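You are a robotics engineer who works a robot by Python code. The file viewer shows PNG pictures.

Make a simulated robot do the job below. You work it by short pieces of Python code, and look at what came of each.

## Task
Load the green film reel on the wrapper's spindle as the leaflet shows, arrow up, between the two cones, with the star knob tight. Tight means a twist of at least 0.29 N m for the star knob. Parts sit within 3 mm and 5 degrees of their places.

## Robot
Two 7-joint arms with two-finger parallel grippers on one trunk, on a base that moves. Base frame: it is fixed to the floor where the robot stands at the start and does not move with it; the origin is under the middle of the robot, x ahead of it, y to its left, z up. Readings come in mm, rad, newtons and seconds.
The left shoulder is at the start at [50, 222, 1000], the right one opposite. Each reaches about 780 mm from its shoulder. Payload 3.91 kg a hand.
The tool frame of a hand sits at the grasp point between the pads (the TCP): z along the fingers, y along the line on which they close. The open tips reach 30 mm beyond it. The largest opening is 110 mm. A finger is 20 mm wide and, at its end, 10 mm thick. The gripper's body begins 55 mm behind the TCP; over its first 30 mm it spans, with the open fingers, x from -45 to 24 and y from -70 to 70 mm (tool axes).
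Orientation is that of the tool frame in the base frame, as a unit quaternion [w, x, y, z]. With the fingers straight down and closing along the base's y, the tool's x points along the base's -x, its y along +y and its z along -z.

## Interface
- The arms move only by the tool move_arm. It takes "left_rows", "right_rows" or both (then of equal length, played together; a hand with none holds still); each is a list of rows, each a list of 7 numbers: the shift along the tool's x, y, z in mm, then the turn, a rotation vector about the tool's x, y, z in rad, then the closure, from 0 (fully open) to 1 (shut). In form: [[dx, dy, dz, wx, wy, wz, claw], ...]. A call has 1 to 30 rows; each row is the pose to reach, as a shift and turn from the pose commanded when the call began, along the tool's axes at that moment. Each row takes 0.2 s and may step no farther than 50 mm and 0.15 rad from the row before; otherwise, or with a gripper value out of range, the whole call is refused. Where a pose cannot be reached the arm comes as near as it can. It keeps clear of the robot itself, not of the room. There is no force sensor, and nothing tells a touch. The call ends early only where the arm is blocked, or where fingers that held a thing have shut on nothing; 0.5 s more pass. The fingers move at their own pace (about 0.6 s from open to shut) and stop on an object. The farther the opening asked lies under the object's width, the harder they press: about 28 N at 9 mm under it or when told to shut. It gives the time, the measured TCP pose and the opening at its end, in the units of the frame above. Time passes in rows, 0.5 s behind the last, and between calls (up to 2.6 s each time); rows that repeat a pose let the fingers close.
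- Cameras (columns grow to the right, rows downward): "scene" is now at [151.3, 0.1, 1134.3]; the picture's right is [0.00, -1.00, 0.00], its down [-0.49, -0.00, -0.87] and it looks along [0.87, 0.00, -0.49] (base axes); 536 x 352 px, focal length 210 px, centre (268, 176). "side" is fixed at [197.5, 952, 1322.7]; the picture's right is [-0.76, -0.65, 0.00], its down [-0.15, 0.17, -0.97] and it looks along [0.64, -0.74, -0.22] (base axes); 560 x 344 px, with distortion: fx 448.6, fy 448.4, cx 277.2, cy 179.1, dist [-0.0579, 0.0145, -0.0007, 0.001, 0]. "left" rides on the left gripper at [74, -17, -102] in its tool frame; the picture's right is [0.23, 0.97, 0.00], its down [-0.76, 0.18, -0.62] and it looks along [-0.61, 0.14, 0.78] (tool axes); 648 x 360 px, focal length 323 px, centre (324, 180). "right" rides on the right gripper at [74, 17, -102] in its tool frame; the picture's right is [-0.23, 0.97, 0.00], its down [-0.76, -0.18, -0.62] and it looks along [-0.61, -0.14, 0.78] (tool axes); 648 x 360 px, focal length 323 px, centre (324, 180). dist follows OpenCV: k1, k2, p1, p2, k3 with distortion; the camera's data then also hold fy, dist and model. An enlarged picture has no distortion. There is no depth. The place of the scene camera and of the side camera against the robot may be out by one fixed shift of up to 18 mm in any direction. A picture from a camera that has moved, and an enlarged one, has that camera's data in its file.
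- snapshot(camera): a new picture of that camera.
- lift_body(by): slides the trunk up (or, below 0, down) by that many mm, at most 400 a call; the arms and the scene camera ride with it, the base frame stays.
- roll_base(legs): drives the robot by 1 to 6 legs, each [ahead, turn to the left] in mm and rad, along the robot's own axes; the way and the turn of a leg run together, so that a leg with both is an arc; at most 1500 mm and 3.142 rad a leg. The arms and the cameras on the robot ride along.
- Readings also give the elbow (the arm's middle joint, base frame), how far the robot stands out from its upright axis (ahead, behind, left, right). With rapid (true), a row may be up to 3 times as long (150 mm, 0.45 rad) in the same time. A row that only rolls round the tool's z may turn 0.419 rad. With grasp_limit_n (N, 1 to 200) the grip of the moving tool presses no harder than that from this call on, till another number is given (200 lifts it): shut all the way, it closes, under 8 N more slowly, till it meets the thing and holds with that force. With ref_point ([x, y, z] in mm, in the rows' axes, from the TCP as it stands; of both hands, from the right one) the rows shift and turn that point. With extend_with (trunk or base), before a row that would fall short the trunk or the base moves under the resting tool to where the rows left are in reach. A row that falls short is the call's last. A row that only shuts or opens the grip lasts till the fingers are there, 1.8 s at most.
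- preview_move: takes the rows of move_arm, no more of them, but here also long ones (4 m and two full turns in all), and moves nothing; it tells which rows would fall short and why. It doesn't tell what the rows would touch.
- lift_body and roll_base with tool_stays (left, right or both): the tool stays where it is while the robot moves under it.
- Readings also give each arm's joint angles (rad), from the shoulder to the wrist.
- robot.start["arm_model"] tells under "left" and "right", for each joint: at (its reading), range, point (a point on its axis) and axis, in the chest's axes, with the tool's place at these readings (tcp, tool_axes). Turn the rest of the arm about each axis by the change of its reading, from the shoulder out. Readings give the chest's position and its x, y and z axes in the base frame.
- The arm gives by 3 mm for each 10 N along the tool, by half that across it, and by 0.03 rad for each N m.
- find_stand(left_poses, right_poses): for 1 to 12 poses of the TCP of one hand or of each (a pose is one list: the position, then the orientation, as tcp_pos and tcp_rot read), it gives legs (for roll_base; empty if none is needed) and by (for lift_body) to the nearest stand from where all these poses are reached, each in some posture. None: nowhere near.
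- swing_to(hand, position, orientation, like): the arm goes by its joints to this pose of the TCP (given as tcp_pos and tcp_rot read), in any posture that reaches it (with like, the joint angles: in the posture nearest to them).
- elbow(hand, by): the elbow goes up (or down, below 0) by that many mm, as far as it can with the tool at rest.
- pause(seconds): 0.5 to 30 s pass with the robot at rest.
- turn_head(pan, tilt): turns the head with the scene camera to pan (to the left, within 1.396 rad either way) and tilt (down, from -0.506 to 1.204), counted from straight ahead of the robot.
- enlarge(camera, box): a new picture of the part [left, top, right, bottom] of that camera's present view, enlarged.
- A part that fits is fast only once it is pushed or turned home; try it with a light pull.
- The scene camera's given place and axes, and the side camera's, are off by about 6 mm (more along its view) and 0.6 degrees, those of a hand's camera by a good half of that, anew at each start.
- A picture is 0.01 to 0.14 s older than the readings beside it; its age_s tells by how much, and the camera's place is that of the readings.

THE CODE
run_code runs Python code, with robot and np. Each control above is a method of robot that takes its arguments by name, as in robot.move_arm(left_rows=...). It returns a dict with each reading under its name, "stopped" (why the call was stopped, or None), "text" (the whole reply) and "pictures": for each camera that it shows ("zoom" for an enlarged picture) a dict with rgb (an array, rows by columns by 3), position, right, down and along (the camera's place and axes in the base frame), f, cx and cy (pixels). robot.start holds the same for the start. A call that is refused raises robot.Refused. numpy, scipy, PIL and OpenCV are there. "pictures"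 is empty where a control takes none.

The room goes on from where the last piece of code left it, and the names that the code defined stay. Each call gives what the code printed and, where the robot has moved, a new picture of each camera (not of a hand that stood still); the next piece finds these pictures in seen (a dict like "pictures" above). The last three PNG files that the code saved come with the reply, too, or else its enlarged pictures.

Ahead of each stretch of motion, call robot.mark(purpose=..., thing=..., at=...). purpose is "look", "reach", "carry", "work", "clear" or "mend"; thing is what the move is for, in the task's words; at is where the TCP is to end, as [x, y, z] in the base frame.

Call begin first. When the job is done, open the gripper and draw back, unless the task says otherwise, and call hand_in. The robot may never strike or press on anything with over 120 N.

Request:
begin()

```text
The code runs in /workdir/runs/start0.
clock: 0.0
left_tcp_pos: [375.8, 148.6, 1045.7]
left_tcp_rot: [0.0, 0.0, 1.0, 0.0]
left_finger_gap: 109.9
left_joint angles: [1.981, 0.646, -1.288, 1.74, -1.117, 2.011, -1.895]
left_elbow: [275.8, 386.2, 1102.1]
right_tcp_pos: [319.5, -119.2, 997.1]
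right_tcp_rot: [0.0, -0.001, 1.0, 0.0]
right_finger_gap: 109.9
right_joint angles: [1.754, 0.607, -1.086, 2.032, -1.138, 2.011, -1.581]
right_elbow: [299.9, -378.3, 1056.9]
trunk travel left (down, up): [-242.0, 240.0]
robot x, y, heading: [2.3, -1.2, 0.001]
stands out: [420.0, 293.0, 454.0, 446.0]
chest position: [0.2, 0.8, 1001.0]
chest axes: [[1.0, 0.0, 0.0], [0.0, 1.0, 0.0], [0.0, 0.0, 1.0]]
head pan, tilt: [0.0, 0.517]
at 0 s; pictures: scene, right, left, side
```

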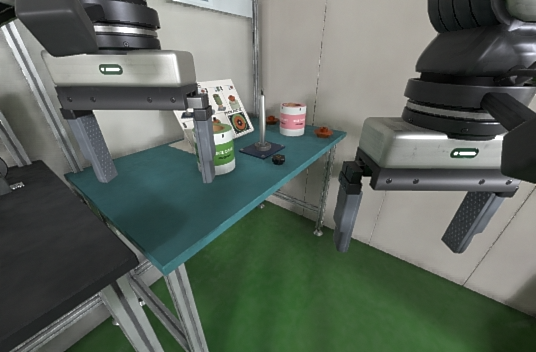

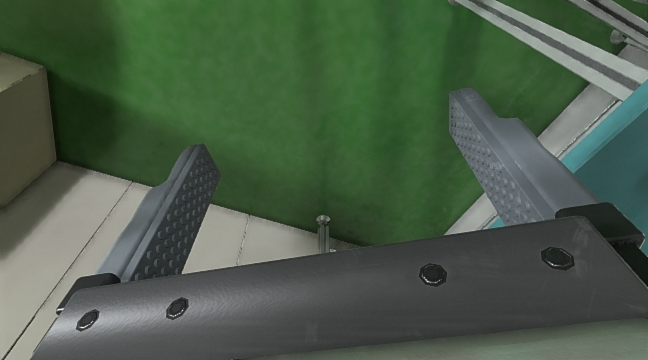

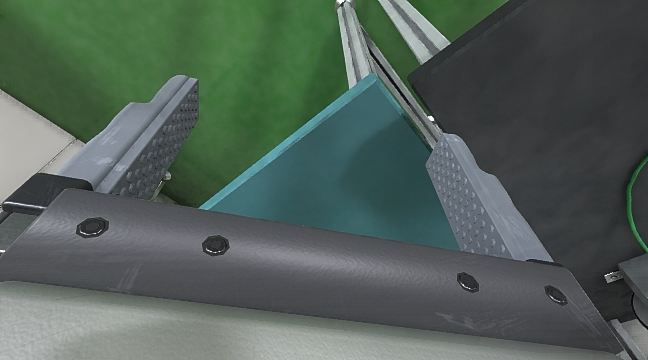

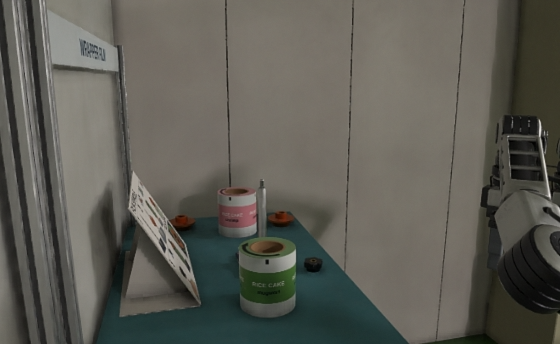

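```python
from PIL import Image
print(robot.start.keys())
print(robot.start['arm_model'])
for k,v in robot.start['pictures'].items():
    print(k,{a:b for a,b in v.items() if a!='rgb'})
z1=robot.enlarge(camera='scene',box=[180,70,270,150])
z2=robot.enlarge(camera='scene',box=[230,80,350,175])
z3=robot.enlarge(camera='side',box=[160,170,340,330])
print(z1['text'])
```

```text
dict_keys(['stopped', 'text', 'clock', 'left_tcp_pos', 'left_tcp_rot', 'left_finger_gap', 'left_joint angles', 'left_elbow', 'right_tcp_pos', 'right_tcp_rot', 'right_finger_gap', 'right_joint angles', 'right_elbow', 'trunk travel left (down, up)', 'robot x, y, heading', 'stands out', 'chest position', 'chest axes', 'head pan, tilt', 'pictures', 'arm_model'])
{'left': {'at': [1.98112, 0.64664, -1.28805, 1.74079, -1.11753, 2.00992, -1.89508], 'range': [[-1.15192, 2.96706], [-0.40143, 2.56563], [-2.56563, 2.56563], [0.03491, 2.51327], [-2.86234, 2.86234], [-2.00713, 2.00713], [-3.00197, 3.00197]], 'point': [[50.0, 157.8, 0.0], [50.0, 222.2, 0.0], [115.3, 276.0, 28.4], [276.2, 386.2, 104.5], [318.7, 316.5, 151.6], [375.4, 148.6, 235.0], [375.4, 148.6, 180.0]], 'axis': [[0.0, -1.0, 0.0], [-0.3989, 0.0, 0.917], [-0.7319, -0.6025, -0.3184], [0.5372, -0.2227, -0.8135], [-0.2893, 0.8573, -0.4258], [0.9475, 0.3197, -0.0001], [-0.0002, 0.0007, 1.0]], 'slides': [False, False, False, False, False, False, False], 'tcp': [375.4, 148.5, 45.0], 'tool_axes': [[-1.0, -0.0011, -0.0001], [-0.0011, 1.0, -0.0007], [0.0002, -0.0007, -1.0]]}, 'right': {'at': [1.75406, 0.60807, -1.0849, 2.03209, -1.1383, 2.00992, -1.58127], 'range': [[-1.15192, 2.96706], [-0.40143, 2.56563], [-2.56563, 2.56563], [0.03491, 2.51327], [-2.86234, 2.86234], [-2.00713, 2.00713], [-3.00197, 3.00197]], 'point': [[50.0, -157.8, 0.0], [50.0, -222.2, 0.0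], [122.0, -273.3, 13.4], [298.4, -377.8, 55.6], [317.4, -298.2, 102.5], [319.2, -121.1, 186.1], [319.3, -121.0, 131.1]], 'axis': [[0.0, -1.0, 0.0], [0.1823, 0.0, -0.9832], [0.8069, -0.5714, 0.1496], [-0.4235, -0.3832, 0.8208], [0.0095, 0.9042, 0.4271], [-0.9999, 0.0107, -0.0003], [0.0004, 0.002, -1.0]], 'slides': [False, False, False, False, False, False, False], 'tcp': [319.3, -120.7, -3.9], 'tool_axes': [[-1.0, 0.0003, -0.0004], [0.0003, 1.0, 0.002], [0.0004, 0.002, -1.0]]}}
scene {'position': array([1.5130e+02, 1.0000e-01, 1.1343e+03]), 'right': array([ 4.e-04, -1.e+00,  0.e+00]), 'down': array([-4.946e-01, -2.000e-04, -8.691e-01]), 'along': array([ 8.691e-01,  4.000e-04, -4.946e-01]), 'f': 210.0, 'cx': 268.0, 'cy': 176.0, 'age_s': 0.034}
right {'position': array([ 245.5, -105.3, 1098.2]), 'right': array([0.2286, 0.9735, 0.0013]), 'down': array([ 0.7619, -0.1798,  0.6222]), 'along': array([ 0.606 , -0.1413, -0.7828]), 'f': 323.3, 'cx': 324.0, 'cy': 180.0, 'age_s': 0.032}
left {'position': array([ 301.3,  131.6, 1147.8]), 'right': array([-2.295e-01,  9.733e-01, -5.000e-04]), 'down': array([0.7616, 0.1799, 0.6226]), 'along': array([ 0.6061,  0.1426, -0.7826]), 'f': 323.3, 'cx': 324.0, 'cy': 180.0, 'age_s': 0.038}
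side {'position': array([ 197.5,  952. , 1322.7]), 'right': array([-0.7571, -0.6533,  0.    ]), 'down': array([-0.146 ,  0.1691, -0.9747]), 'along': array([ 0.6368, -0.7379, -0.2234]), 'f': 448.6, 'cx': 277.2, 'cy': 179.1, 'fy': 448.4, 'dist': array([-0.0579,  0.0145, -0.0007,  0.001 ,  0.    ]), 'model': 'radial', 'age_s': 0.082}
4.40 times; it has an f, cx and cy of its own
at 0 s; pictures: 002_zoom.png, 003_zoom.png, 004_zoom.png
```

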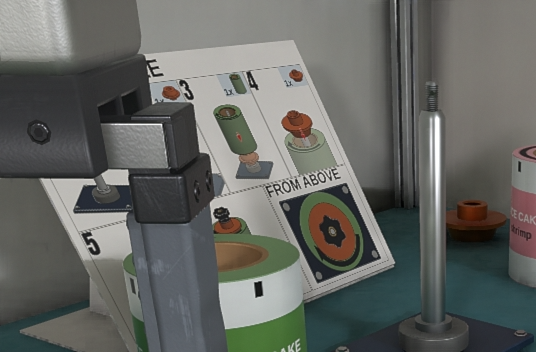

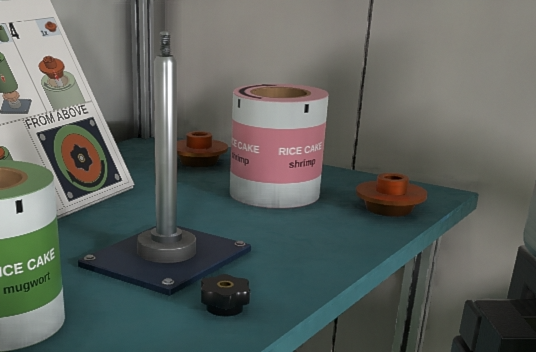

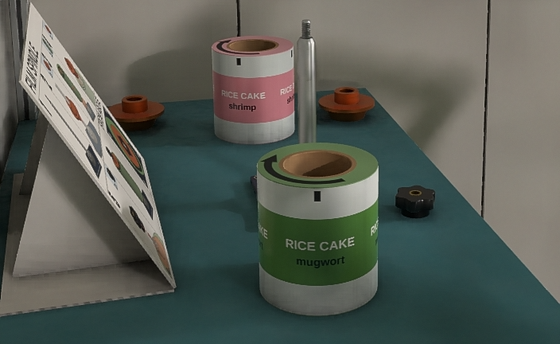

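```python
import cv2
from scipy.spatial.transform import Rotation as R
def ray(c,u,v):
    if 'dist' in c:
        K=np.array([[c['f'],0,c['cx']],[0,c.get('fy',c['f']),c['cy']],[0,0,1]])
        x,y=cv2.undistortPoints(np.array([[[u,v]]],float),K,np.array(c['dist']))[0,0]
    else:
        x=(u-c['cx'])/c['f'];y=(v-c['cy'])/c.get('fy',c['f'])
    d=np.array(c['along'])+x*np.array(c['right'])+y*np.array(c['down'])
    return np.array(c['position'],float),d/np.linalg.norm(d)
def proj(c,P):
    P=np.array(P,float)-c['position']
    x=P@c['right'];y=P@c['down'];z=P@c['along']
    x=x/z;y=y/z
    if 'dist' in c:
        k1,k2,p1,p2,k3=c['dist'];r2=x*x+y*y;s=1+k1*r2+k2*r2**2+k3*r2**3
        x,y=x*s+2*p1*x*y+p2*(r2+2*x*x),y*s+p1*(r2+2*y*y)+2*p2*x*y
    return np.stack([c['cx']+c['f']*x,c['cy']+c.get('fy',c['f'])*y],-1)
def onz(c,u,v,z):
    o,d=ray(c,u,v);return o+d*(z-o[2])/d[2]
def tri(*obs):
    A=np.zeros((3,3));b=np.zeros(3);rs=[ray(*o) for o in obs]
    for o,d in rs:
        M=np.eye(3)-np.outer(d,d);A+=M;b+=M@o
    P=np.linalg.solve(A,b)
    return P,[round(float(np.linalg.norm(np.cross(P-o,d))),1) for o,d in rs]
def zoom(cam,box):
    return robot.enlarge(camera=cam,box=[float(b) for b in box])['pictures']['zoom']
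np.set_printoptions(precision=3,suppress=True)
Z1,Z2,Z3=[z['pictures']['zoom'] for z in (z1,z2,z3)]
print('spindle top',tri((Z2,165,33),(Z3,306,21)))
print('knob',tri((Z2,226,284),(Z3,415,192)))
print('coneR',tri((Z2,393,177),(Z3,346,90)))
print('coneL',tri((Z2,199,134),(Z3,133,99)))
print('pink',tri((Z2,280,92),(Z3,252,44)))
print('green',tri((Z1,217,258),(Z3,318,163)))
print('far corner',tri((Z2,477,194),(Z3,366,88)))
a=zoom('side',[225,225,315,325]);b=zoom('scene',[200,75,260,140]);c=zoom('side',[250,170,330,280])
```

```text
spindle top (array([1058.567,   22.974, 1025.52 ]), [4.5, 4.5])
knob (array([916.225, -42.868, 793.315]), [5.2, 5.2])
coneR (array([1260.005, -299.667,  808.645]), [6.9, 6.9])
coneL (array([1515.514,  -22.056,  806.653]), [5.8, 5.8])
pink (array([1332.488, -137.449,  913.44 ]), [7.0, 7.0])
green (array([882.96 , 193.266, 915.787]), [4.2, 4.2])
far corner (array([1341.57 , -457.327,  758.241]), [8.1, 8.1])
at 0 s; pictures: 005_zoom.png, 006_zoom.png, 007_zoom.png
```

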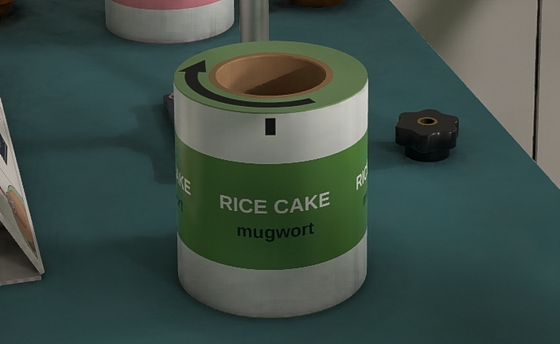

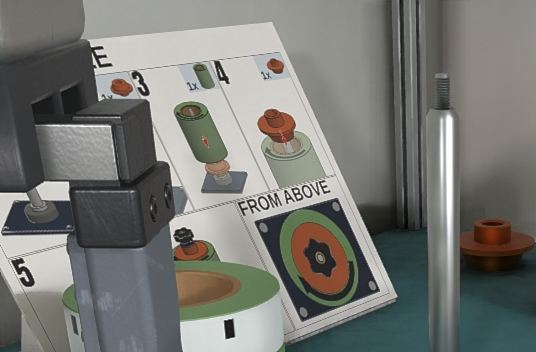

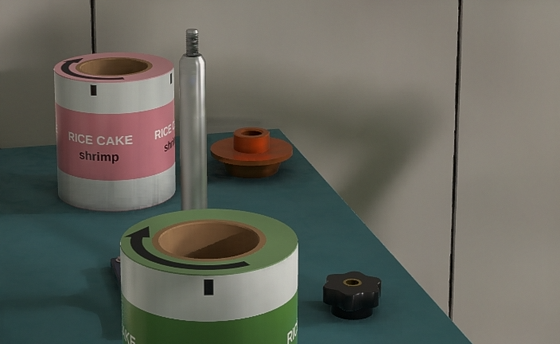

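```python
S0=robot.start['pictures']['scene'];SD=robot.start['pictures']['side'];R0=robot.start['pictures']['right'];L0=robot.start['pictures']['left']
print('near corner',tri((S0,163,268),(L0,373,74)))
for n,(u,v) in dict(near=(163,268),far=(346,132),backnear=(65,175)).items(): print(n,onz(S0,u,v,765))
for n,(u,v) in dict(w1=(352,236),w2=(535,316),w3=(263,208),leg=(318,234)).items(): print(n,onz(S0,u,v,0))
for n,(u,v) in dict(box=(57,160),box2=(0,208),wall=(360,246),leg=(323,219)).items(): print(n,onz(R0,u,v,0))
a=zoom('scene',[0,150,300,352]);b=zoom('scene',[300,110,360,150]);c=zoom('scene',[230,125,300,172])
```

```text
near corner (array([432.339, 220.79 , 753.616]), [4.1, 4.1])
near [426.464 211.176 765.   ]
far [1300.999 -438.313  765.   ]
backnear [807.184 728.267 765.   ]
w1 [1262.746 -610.106    0.   ]
w2 [  721.487 -1342.432     0.   ]
w3 [1587.138   43.84     0.   ]
leg [1282.441 -366.993    0.   ]
box [  739.706 -1352.781     0.   ]
box2 [  911.581 -1808.48      0.   ]
wall [1563.724 -221.888    0.   ]
leg [1327.336 -362.88     0.   ]
at 0 s; pictures: 008_zoom.png, 009_zoom.png, 010_zoom.png
```

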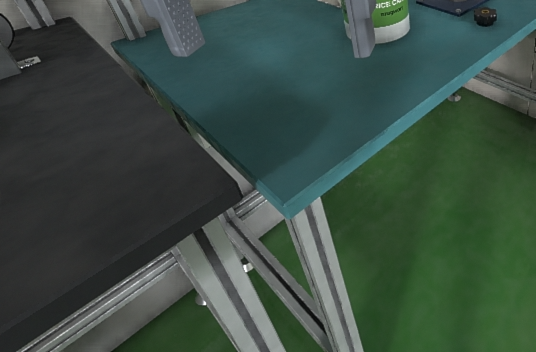

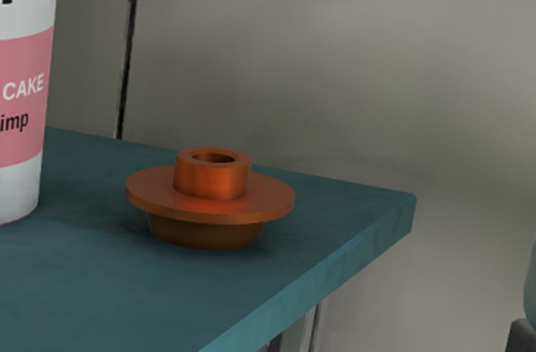

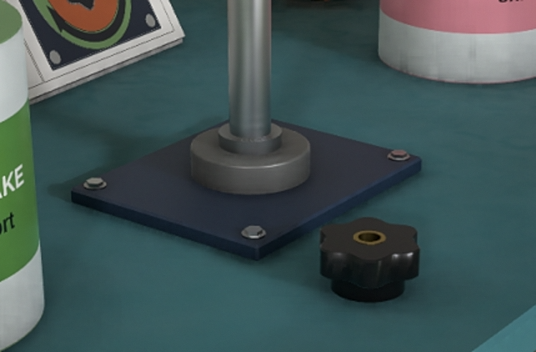

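```python
TH=0.932
RT=R.from_euler('z',TH).as_matrix()   # table frame -> base
def T2B(p): return RT@np.array(p,float)
def B2T(p): return RT.T@np.array(p,float)
def zoomat(cam,c,P,k=6):
    u,v=proj(c,P);H,W=c['rgb'].shape[:2];w,h=W/k,H/k
    l=min(max(u-w/2,0),W-w);t=min(max(v-h/2,0),H-h)
    return zoom(cam,[l,t,l+w,t+h])
obj=dict(sptop=[1058,23,990],spbase=[1058,23,800],knob=[916,-43,785],coneR=[1260,-300,790],coneL=[1515,-22,790],pink=[1332,-137,840],green=[883,193,840])
ZS0={k:zoomat('scene',S0,p) for k,p in obj.items()}
ZD0={k:zoomat('side',SD,p) for k,p in obj.items()}
AM=robot.start['arm_model']
def fk(h,q):
    m=AM[h];Rm=np.eye(3);t=np.zeros(3);pts=[];axs=[]
    for i in range(7):
        p=np.array(m['point'][i]);a=np.array(m['axis'][i]);a=a/np.linalg.norm(a)
        pts.append(Rm@p+t);axs.append(Rm@a)
        Ri=R.from_rotvec(a*(q[i]-m['at'][i])).as_matrix()
        t=t+Rm@(p-Ri@p);Rm=Rm@Ri
    return Rm@np.array(m['tcp'])+t,Rm@np.array(m['tool_axes']).T,np.array(pts),np.array(axs)
for h in ('left','right'):
    print(h,*fk(h,np.zeros(7)),sep='\n')
pv=robot.preview_move(right_rows=[[0,-200,100,0,0,0,0]])
print(pv)
```

```text
left
[  50.072  222.136 -775.595]
[[-1.  0.  0.]
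 [ 0.  1. -0.]
 [ 0. -0. -1.]]
[[  50.     157.8      0.   ]
 [  50.     222.2      0.   ]
 [  49.994  222.235  -89.247]
 [  70.021  222.238 -297.629]
 [  50.044  222.195 -389.736]
 [  50.05   222.157 -585.595]
 [  50.093  222.151 -640.595]]
[[ 0. -1.  0.]
 [ 1.  0. -0.]
 [-0.  0.  1.]
 [ 0. -1.  0.]
 [-0. -0.  1.]
 [ 0. -1.  0.]
 [-0.  0.  1.]]
right
[  50.184 -222.257 -775.697]
[[-1.  0.  0.]
 [ 0.  1. -0.]
 [-0. -0. -1.]]
[[  50.    -157.8      0.   ]
 [  50.    -222.2      0.   ]
 [  50.055 -222.302  -89.301]
 [  70.118 -222.302 -297.665]
 [  50.14  -222.262 -389.848]
 [  50.196 -222.356 -585.697]
 [  50.215 -222.281 -640.697]]
[[ 0. -1.  0.]
 [-1.  0. -0.]
 [ 0. -0. -1.]
 [ 0. -1.  0.]
 [ 0. -0. -1.]
 [ 0. -1.  0.]
 [ 0. -0. -1.]]
{'stopped': None, 'text': 'every row is in reach', 'every row is in reach': '', 'pictures': {}}
at 0 s; pictures: scene, side, 022_zoom.png, 023_zoom.png, 024_zoom.png
```

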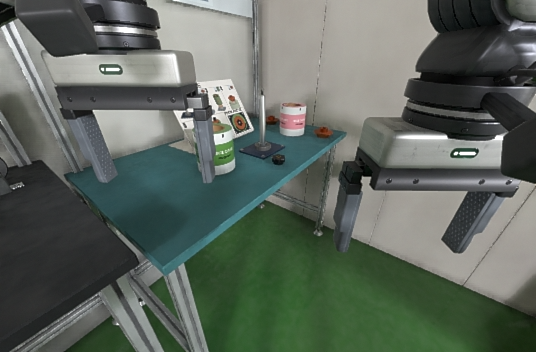

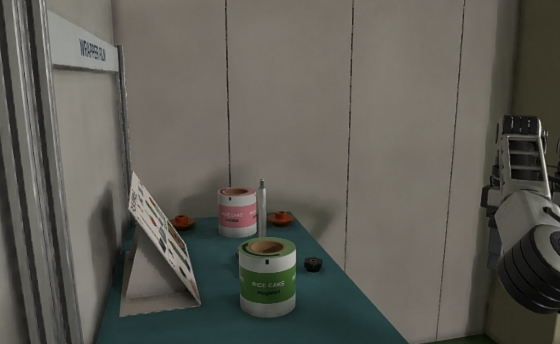

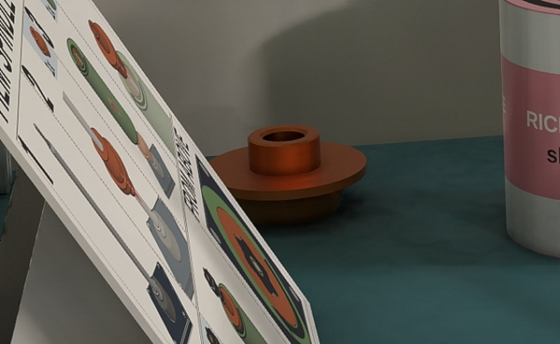

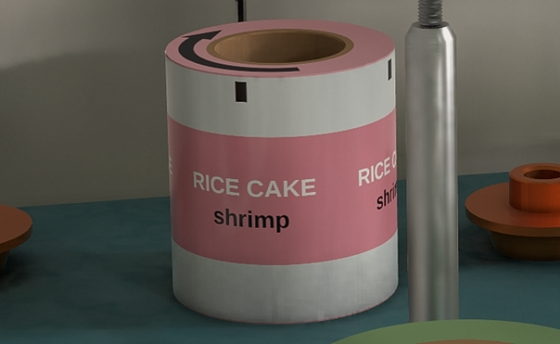

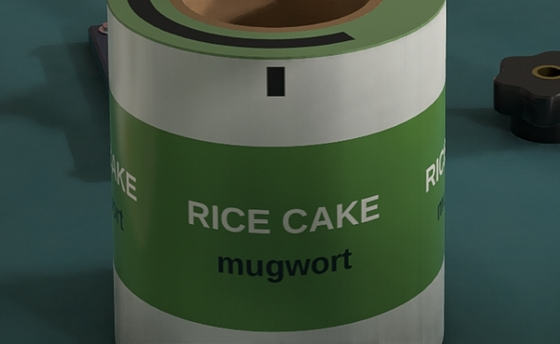

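```python
from scipy.optimize import least_squares
def simlegs(p,legs):
    x,y,h=p;tr=[]
    for d,a in legs:
        for i in range(50):
            h+=a/100;x+=d/50*np.cos(h);y+=d/50*np.sin(h);h+=a/100;tr.append((x,y,h))
    return np.array(tr)
goal=T2B([150,-770,0]);p0=robot.start['robot x, y, heading']
def mk(v): return [[150*v[0],-v[0]],[v[1],0],[120*(v[0]+TH-p0[2]),v[0]+TH-p0[2]]]
s=least_squares(lambda v:simlegs(p0,mk(v))[-1,:2]-goal[:2],[0.5,600])
legs=[[float(a),float(b)] for a,b in mk(s.x)];print(legs)
tr=simlegs(p0,legs);print([B2T([x,y,0])[:2].round() for x,y,h in tr[::15]])
robot.mark(purpose='reach',thing='the table with the spindle, cones and reel',at=[float(v) for v in T2B([150+318,-770-119,997])])
st=robot.roll_base(legs=legs);print(st['text'])
```

```text
[[95.99108984151735, -0.639940598943449], [557.8387471617593, 0.0], [188.51287187321392, 1.5709405989434493]]
[array([ 2., -4.]), array([ 16., -29.]), array([ 26., -56.]), array([ 30., -84.]), array([  30., -215.]), array([  30., -382.]), array([  30., -550.]), array([  32., -672.]), array([  55., -724.]), array([  99., -759.])]
clock: 8.8
left_tcp_pos: [804.4, 53.5, 1045.0]
left_tcp_rot: [0.0, -0.457, 0.89, -0.001]
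left_finger_gap: 109.9
left_joint angles: [1.979, 0.648, -1.286, 1.742, -1.119, 2.011, -1.895]
left_elbow: [555.3, 112.3, 1105.2]
right_tcp_pos: [991.0, -148.9, 996.1]
right_tcp_rot: [0.0, -0.455, 0.89, 0.001]
right_finger_gap: 109.9
right_joint angles: [1.754, 0.607, -1.084, 2.032, -1.138, 2.011, -1.581]
right_elbow: [1190.6, -317.2, 1055.6]
trunk travel left (down, up): [-242.0, 240.0]
robot x, y, heading: [708.3, -338.5, 0.941]
stands out: [420.0, 293.0, 454.0, 446.0]
chest position: [704.3, -337.5, 1000.6]
chest axes: [[0.5846, 0.8113, 0.0002], [-0.8113, 0.5846, 0.0], [-0.0001, -0.0002, 1.0]]
head pan, tilt: [0.0, 0.517]
at 9 s; pictures: scene, right, left, side
```

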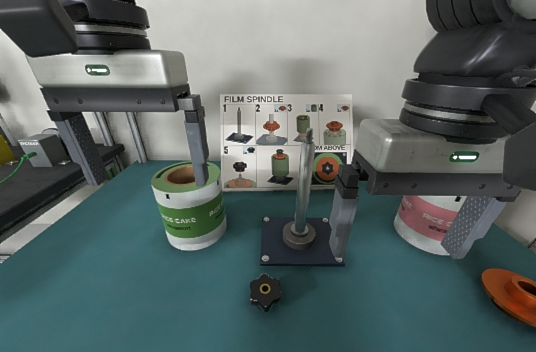

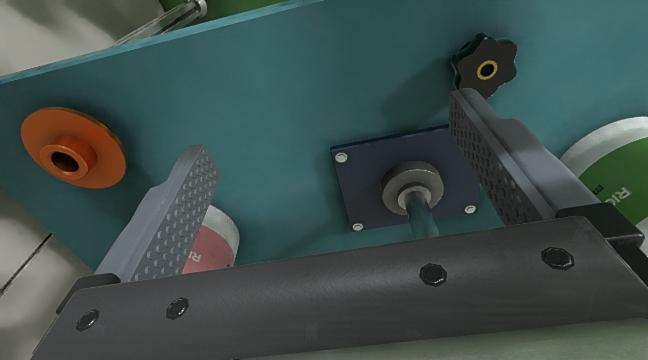

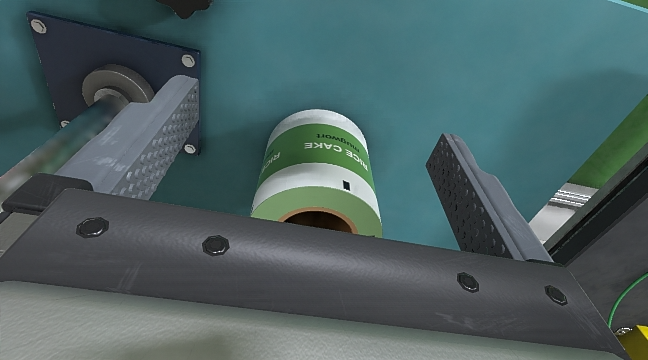

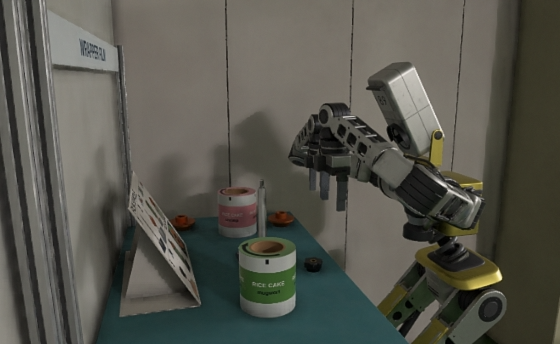

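```python
P1=dict(seen);st1=st
a=zoom('scene',[215,90,305,150]);b=zoom('scene',[270,90,360,150]);c=zoom('scene',[215,135,305,195]);d=zoom('scene',[270,135,360,195])
im=np.vstack([np.hstack([a['rgb'],b['rgb']]),np.hstack([c['rgb'],d['rgb']])])
Image.fromarray(im).resize((1608,1056),Image.LANCZOS).save('leaf.png')
e=zoom('side',[320,190,560,344]);Image.fromarray(e['rgb']).resize((1120,688),Image.LANCZOS).save('knee.png')
```

```text
at 9 s; pictures: leaf.png, knee.png
```

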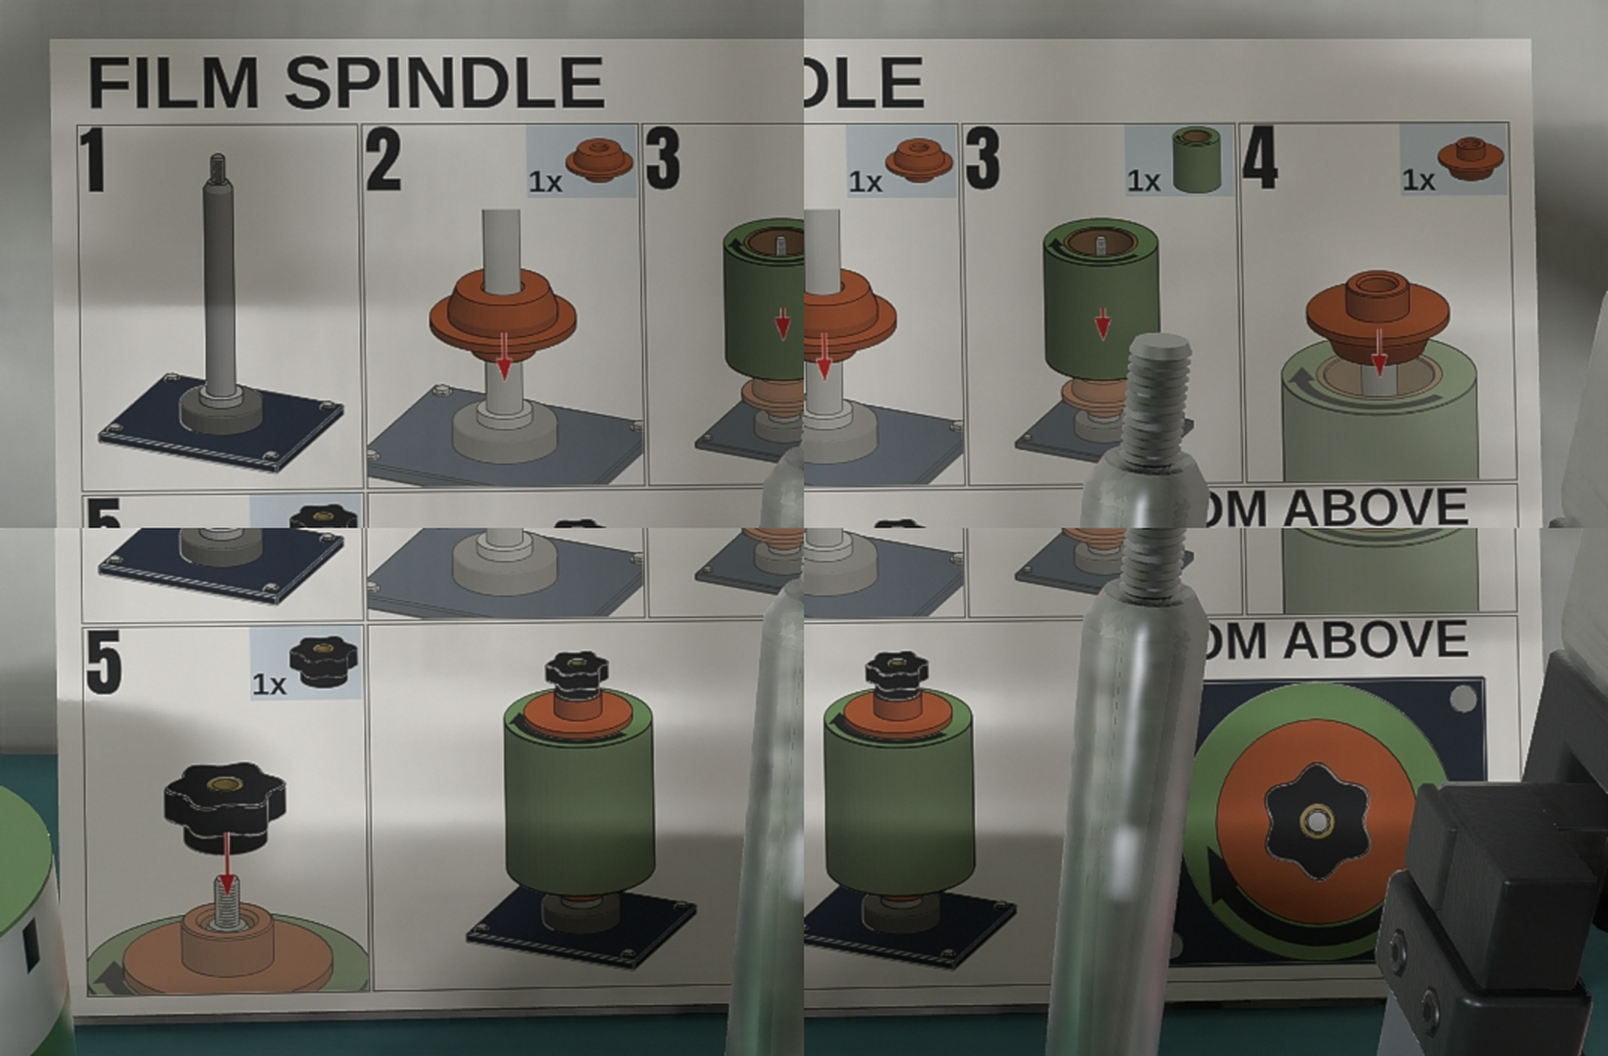

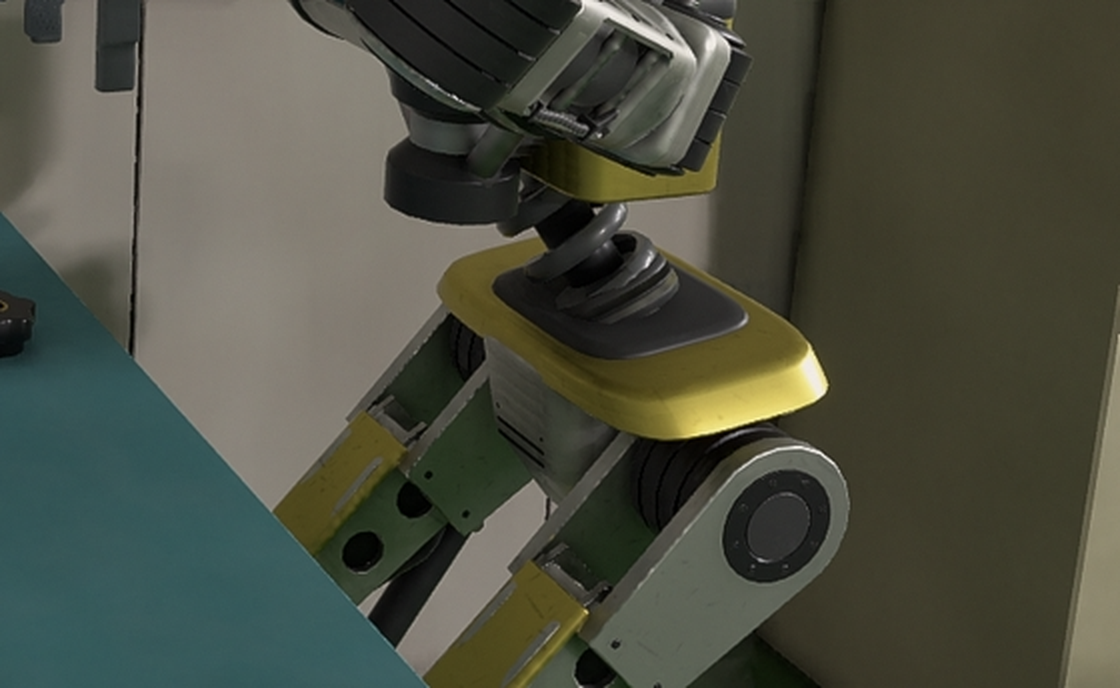

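```python
def zpx(cam,u,v,k=6,size=None):
    W,H={'scene':(536,352),'side':(560,344)}.get(cam,(648,360));w,h=W/k,H/k
    l=min(max(u-w/2,0),W-w);t=min(max(v-h/2,0),H-h)
    z=zoom(cam,[l,t,l+w,t+h]);z['cam']=cam;return z
def sheet(items,name,half=60,sc=2,cols=5):
    # items: (label,cam,(u,v)) ; crop is centred at (u,v); ticks each 10 px
    tiles=[]
    for lab,c,(u,v) in items:
        M=np.array([[sc,0,sc*(half-u)],[0,sc,sc*(half-v)]],float)
        t=cv2.warpAffine(np.ascontiguousarray(c['rgb']),M,(2*half*sc,2*half*sc),flags=cv2.INTER_CUBIC)
        t=(255*(t/255.)**0.7).astype(np.uint8)
        m=half*sc
        cv2.drawMarker(t,(m,m),(255,0,0),cv2.MARKER_CROSS,12,1)
        cv2.putText(t,lab,(3,14),0,0.45,(255,255,0),1);t[0]=255;t[:,0]=255
        tiles.append(t)
    while len(tiles)%cols: tiles.append(np.zeros_like(tiles[0]))
    Image.fromarray(np.vstack([np.hstack(tiles[i:i+cols]) for i in range(0,len(tiles),cols)])).save(name)
guess={'scene':dict(bFL=(265,258),bFR=(340,260),bBL=(266,219),bBR=(325,220),knob=(265,289),top=(310,129)),
'right':dict(bFR=(341,157),bBR=(358,227),bBL=(470,209),knob=(487,70),coneR=(64,162)),
'left':dict(bFR=(38,26),bFL=(188,61),bBL=(190,149))}
items=[]
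for cam,g in guess.items():
    for k,(u,v) in g.items():
        z=zpx(cam,u,v);o,d=ray(P1[cam],u+.5,v+.5);items.append((cam+' '+k,z,proj(z,o+300*d)))
sheet(items,'s.png',half=75,sc=2)
print([(i[0],i[2]) for i in items])
```

```text
[('scene bFL', array([270.984, 178.98 ])), ('scene bFR', array([270.92 , 178.959])), ('scene bBL', array([270.985, 179.003])), ('scene bBR', array([271.001, 178.988])), ('scene knob', array([270.979, 178.901])), ('scene top', array([270.992, 179.096])), ('right bFR', array([327.067, 182.94 ])), ('right bBR', array([327.077, 183.056])), ('right bBL', array([327.15, 183.02])), ('right knob', array([327.16, 182.8 ])), ('right coneR', array([326.83 , 182.956])), ('left bFR', array([230.887, 158.778])), ('left bFL', array([326.908, 182.787])), ('left bBL', array([326.892, 182.861]))]
at 9 s; pictures: s.png
```

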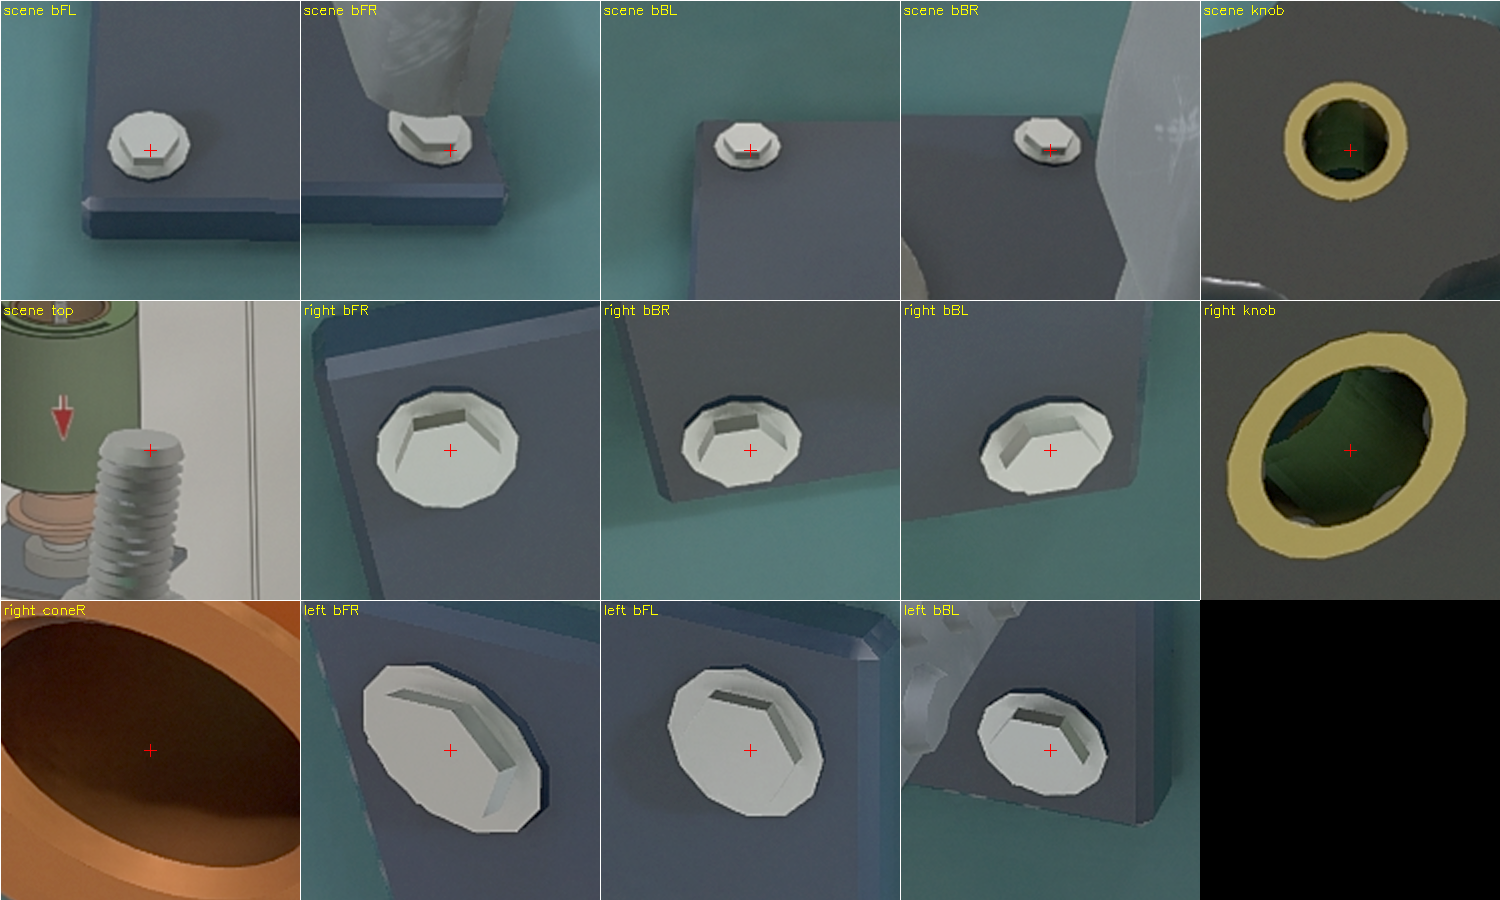

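```python
rd=[(149,145),(129.5,134),(147,146),(147.5,141),(145.5,141),(141,141.5),(147.5,149.5),(142,143.5),(147,147.5),(147,145.5),None,(152.5,148.5),(146,142.5),(142.5,144)]
OBS=[]
for (lab,z,uv),r in zip(items,rd):
    if r: OBS.append((lab.split()[1],z,uv+(np.array(r)-150)/2+0.5))
def pose(st,h):
    q=st[h+'_tcp_rot'];return np.array(st[h+'_tcp_pos'],float),R.from_quat([q[1],q[2],q[3],q[0]]).as_matrix()
def zP(cam,P,k=6,pics=None):
    c=(pics or CUR)[cam];u,v=proj(c,P);return zpx(cam,u,v,k)
CUR=dict(P1)
items2=[]
for cam in ('scene','side','left','right'):
    for h in ('left','right'):
        if cam in('left','right') and cam!=h: continue
        p,Rm=pose(st,h)
        for s in (1,-1):
            P=p+Rm@[0,55*s,30];z=zP(cam,P,k=6 if cam in('scene','side') else 3)
            zz=dict(z);im=z['rgb'].copy()
            for x in(-10,10):
                for y in (55,65):
                    u,v=proj(z,p+Rm@[x,y*s,30]);cv2.circle(im,(int(u),int(v)),1,(255,0,0) if x>0 else (0,80,255),-1)
            zz['rgb']=im
            items2.append((f'{cam} {h} {s}',zz,proj(z,P)))
sheet(items2,'s2.png',half=90,sc=2,cols=4)
for k in ZS0: ZS0[k]['cam']='scene';ZD0[k]['cam']='side'
Image.fromarray(np.vstack([np.hstack([ZS0[k]['rgb'] for k in ('sptop','spbase','knob')]),np.hstack([ZD0[k]['rgb'][:,:536] for k in ('sptop','coneR','knob')])])).save('s3.png')
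for n in ('bFL','bFR','bBL','bBR','knob'):
    P,e=tri(*[(z,*uv) for k,z,uv in OBS if k==n]);print(n,B2T(P),e)
for n in ('bFR','bBL'):
    P,e=tri(*[(z,*uv) for k,z,uv in OBS if k==n and z['cam']!='scene']);print(n,B2T(P),e)
```

```text
bFL [ 615.299 -756.985  748.568] [2.7, 2.7]
bFR [ 601.612 -899.728  781.412] [13.9, 11.6, 2.7]
bBL [ 718.714 -748.149  783.662] [14.2, 10.8, 3.6]
bBR [ 683.265 -891.14   814.266] [12.1, 12.1]
knob [ 515.308 -753.966  812.394] [11.6, 11.6]
bFR [ 601.028 -892.086  795.47 ] [2.5, 2.5]
bBL [ 716.545 -744.411  795.445] [2.2, 2.2]
at 9 s; pictures: s2.png, s3.png
```

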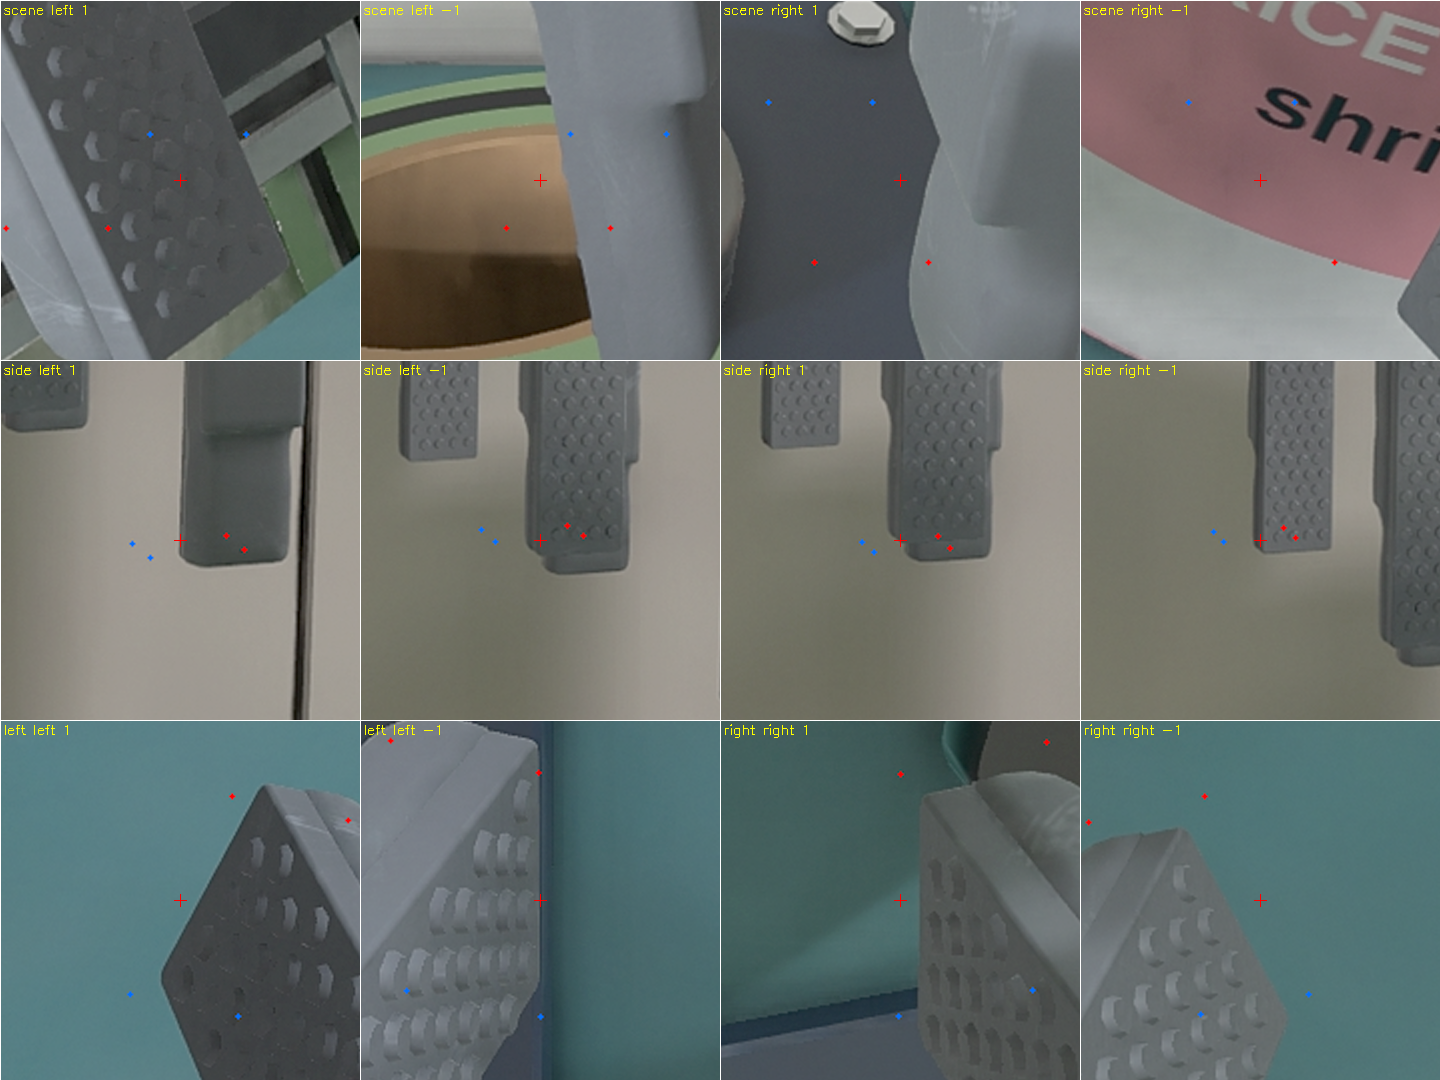

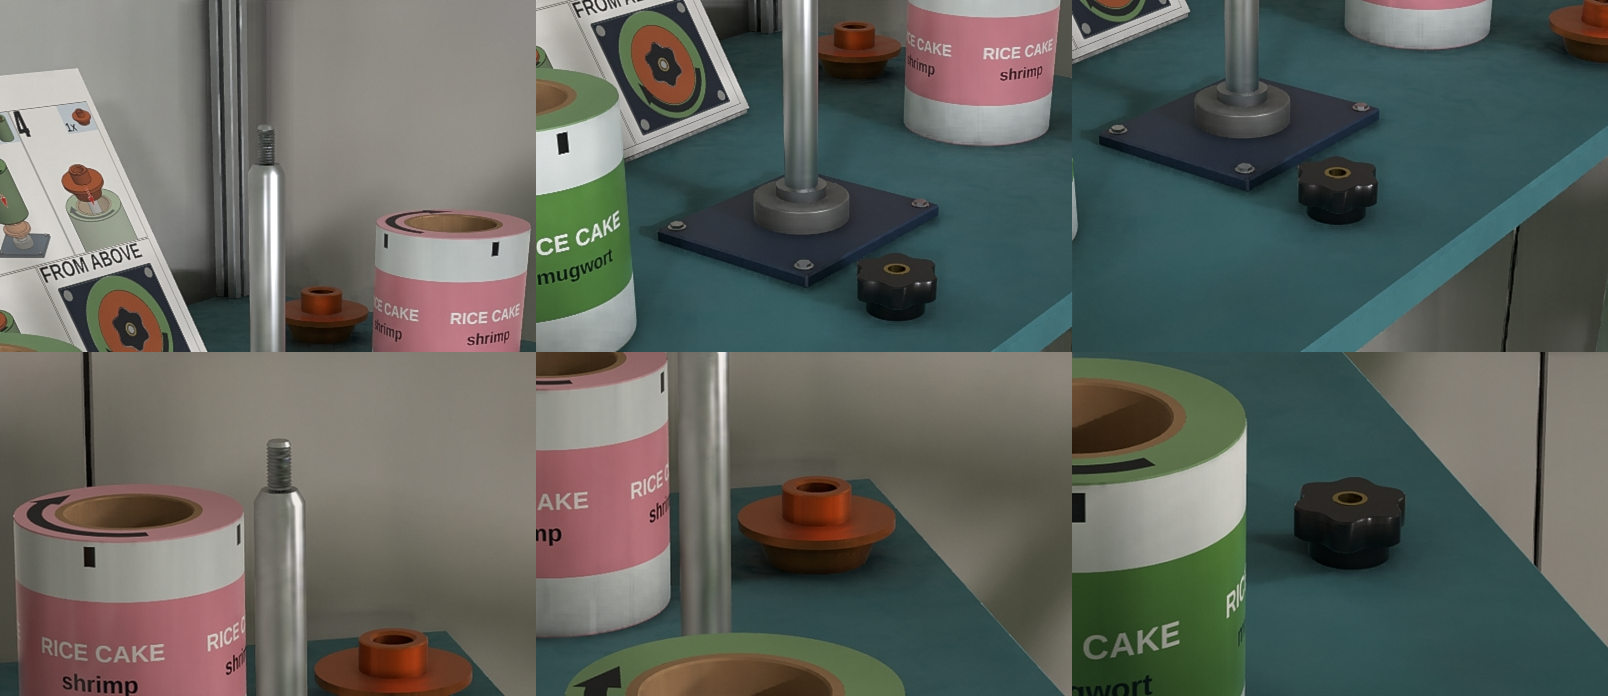

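```python
items3=[]
for (lab,z,uv),sh in zip(items2[:4],[(25,70),(50,70),(80,105),(125,85)]):
    o,d=ray(z,*(uv+sh));z=zP('scene',o+300*d);items3.append((lab,z,proj(z,o+300*d)))
sheet(items3,'s2.png',half=90,sc=2,cols=4)
```

```text
at 9 s; pictures: s2.png
```

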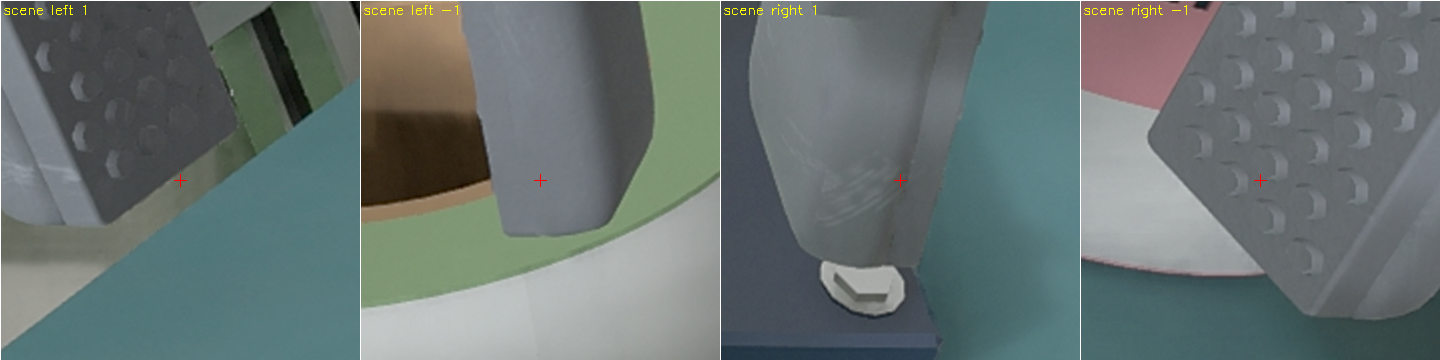

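```python
FOBS=[] # (zoom, uv, world point)
def addf(it,h,s,x,r,st,half=180):
    lab,z,uv=it;p,Rm=pose(st,h);FOBS.append((z,uv+(np.array(r)-half)/2+.5,p,Rm,np.array([x,s*st[h+'_finger_gap']/2,30.])))
addf(items3[0],'left',1,10,(109,228),st);addf(items3[0],'left',1,-10,(240,130),st);addf(items3[1],'left',-1,10,(143,237),st)
addf(items3[2],'right',1,10,(199,267),st);addf(items3[3],'right',-1,10,(228,318),st);addf(items3[3],'right',-1,-10,(66,141),st)
addf(items2[5],'left',-1,-10,(178,194),st);addf(items2[5],'left',-1,10,(267,189),st);addf(items2[7],'right',-1,-10,(182,193),st);addf(items2[7],'right',-1,10,(252,189),st)
addf(items2[8],'left',1,10,(262,62),st);addf(items2[8],'left',1,-10,(159,257),st);addf(items2[9],'left',-1,10,(179,18),st);addf(items2[9],'left',-1,-10,(179,265),st)
addf(items2[10],'right',1,10,(201,75),st);addf(items2[10],'right',1,-10,(198,322),st);addf(items2[11],'right',-1,10,(105,105),st);addf(items2[11],'right',-1,-10,(209,304),st)
OBS+=[('top',ZS0['sptop'],np.array([266,126.5])),('bBL',ZS0['spbase'],np.array([141,227.5])),('bFL',ZS0['spbase'],np.array([268,266.5])),('bFR',ZS0['spbase'],np.array([384,205.5])),('knob',ZS0['spbase'],np.array([361.5,269.5])),('top',ZD0['sptop'],np.array([279.5,90])),('knob',ZD0['knob'],np.array([278.5,146.5]))]
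CAMS=['scene','side','left','right']
def corr(c,cal=None,cam=None):
    cal=CAL if cal is None else cal;cam=cam or c['cam'];i=CAMS.index(cam);v=cal[6*i:6*i+6]
    Rc=np.array([c['right'],c['down'],c['along']],float).T
    o=dict(c);o['position']=np.array(c['position'],float)+Rc@v[:3]
    if cam in('scene','side'): o['position']=o['position']+cal[24:27]
    Rn=Rc@R.from_rotvec(v[3:]*1e-3).as_matrix();o['right'],o['down'],o['along']=Rn.T;o['cam']=cam
    return o
names=['bFL','bFR','bBL','bBR','knob','top']
def res(x):
    cal=x[:27];pts=dict(zip(names,x[27:45].reshape(-1,3)));fd=x[45:48];r=[]
    for k,z,uv in OBS:
        c=corr(z,cal);d=np.linalg.norm(pts[k]-c['position']);r+=list((proj(c,pts[k])-uv)/c['f']*d/(0.3+d*0.0005))
    for z,uv,p,Rm,l in FOBS:
        P=p+Rm@(l+fd*np.sign(l));c=corr(z,cal);d=np.linalg.norm(P-c['position']);r+=list((proj(c,P)-uv)/c['f']*d/0.5)
    for i,s in enumerate([1,1,.55,.55]): r+=list(cal[6*i:6*i+3]/np.array([4,4,7])/s)+list(cal[6*i+3:6*i+6]/8/s)
    r+=list(cal[24:27]/10)+list(fd/0.7)
    b=np.array([pts[k] for k in names[:4]]);r+=list((b[:,2]-b[:,2].mean())/.1)+list((b.mean(0)-pts['top'])[:2]/.2)
    return np.array(r)
x0=np.r_[np.zeros(27),np.array([T2B(p) for p in [[605,-745,790],[605,-895,790],[720,-745,790],[720,-895,790],[515,-750,810],[660,-820,1030]]]).ravel(),0,0,0]
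s=least_squares(res,x0);CAL=s.x[:27];print(CAL[:24].reshape(4,6),CAL[24:],s.x[45:]);print(s.fun.round(1))
PT=dict(zip(names,s.x[27:45].reshape(-1,3)))
sd=np.sqrt(np.diag(np.linalg.inv(s.jac.T@s.jac)))
for i,k in enumerate(names): print(k,B2T(PT[k]),sd[27+3*i:30+3*i])
```

```text
[[-6.236 -3.423  3.256 10.747 -3.177 -7.6  ]
 [-0.294  1.511  0.965  0.899 -2.128  1.828]
 [-2.02   1.022  1.76  -3.905  5.058 -2.975]
 [ 0.145 -2.521  2.435 -1.414  0.079 -0.215]] [1.531 9.717 5.656] [-0.179  0.669 -0.177]
[ 0.   0.4 -0.1 -0.3  0.3  0.4 -0.   0.4  0.1  0.1  0.  -0.1  0.1 -0.1
  0.1  0.4 -0.1  0.1 -0.1 -0.1  0.  -0.1  0.   0.2  0.4  0.2  0.   0.2
 -0.   0.1 -0.1 -0.2  0.5 -0.6 -0.5 -0.2 -0.2 -0.2 -0.  -0.2 -0.9  0.4
  0.9 -0.6 -0.3  0.3  0.1 -0.1  0.2  0.1 -0.5 -0.4  1.   0.3 -0.9  0.
  0.2 -0.  -0.2 -0.1  0.2 -0.4 -0.3 -0.1 -0.4  0.3 -0.2  0.  -0.   0.5
 -0.  -0.7 -0.1  0.3  0.2 -0.5 -1.6 -0.9  0.5  1.3 -0.4 -1.  -0.1  0.4
  0.1  0.1 -0.3  0.2 -0.9  0.5  0.5 -0.9  1.1 -0.7  0.1 -1.1  0.6 -0.3
  0.  -0.   0.2  1.   0.6 -0.3  1.  -0.3  0.  -0.1  0.1  0.   0.   0. ]
bFL [ 603.648 -745.082  790.435] [0.592 0.65  1.229]
bFR [ 605.17  -892.868  790.425] [0.807 0.516 1.231]
bBL [ 721.744 -743.587  790.441] [0.75  0.925 1.229]
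bBR [ 723.553 -891.474  790.435] [1.101 0.824 1.231]
knob [ 527.668 -747.033  807.95 ] [0.439 0.551 1.114]
top [ 663.522 -818.248 1039.446] [0.728 0.654 0.875]
at 9 s; pictures: none, as the robot has not moved
```

```python
def cz(cam,P,k=6):
    c=corr(CUR[cam],cam=cam);u,v=proj(c,P);return zpx(cam,u,v,k)
def gam(im,g=0.7): return (255*(im/255.)**g).astype(np.uint8)
def circ(C,n,r,N=90):
    n=np.array(n,float);n/=np.linalg.norm(n);a=np.cross(n,[0.3,0.9,0.1]);a/=np.linalg.norm(a);b=np.cross(n,a);t=np.linspace(0,2*np.pi,N,endpoint=False)
    return np.array(C)+r*(np.outer(np.cos(t),a)+np.outer(np.sin(t),b))
def show(zs,name,pts=None,sc=1.5,cols=2,g=0.7):
    T=[]
    for z in zs:
        im=cv2.resize(gam(z['rgb'],g),None,fx=sc,fy=sc,interpolation=cv2.INTER_CUBIC)
        if pts is not None:
            c=corr(z);Pp=np.vstack(pts);Pp=Pp[(Pp-c['position'])@c['along']>5]
            for u,v in proj(c,Pp):
                if abs(u)<5000 and abs(v)<5000: cv2.circle(im,(int(round((u*sc-.5)*16)),int(round((v*sc-.5)*16))),10,(0,255,255),-1,cv2.LINE_AA,4)
        t=np.zeros((int(360*sc),int(650*sc),3),np.uint8);t[:im.shape[0],:im.shape[1]]=im;T.append(t)
    while len(T)%cols: T.append(np.zeros_like(T[0]))
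    Image.fromarray(np.vstack([np.hstack(T[i:i+cols]) for i in range(0,len(T),cols)])).save(name)
zc=[zpx('right',74,148,3.5),zpx('scene',520,300,4),ZS0['coneR'],ZD0['coneR']]
show(zc,'c.png')
```

```text
at 9 s; pictures: c.png
```

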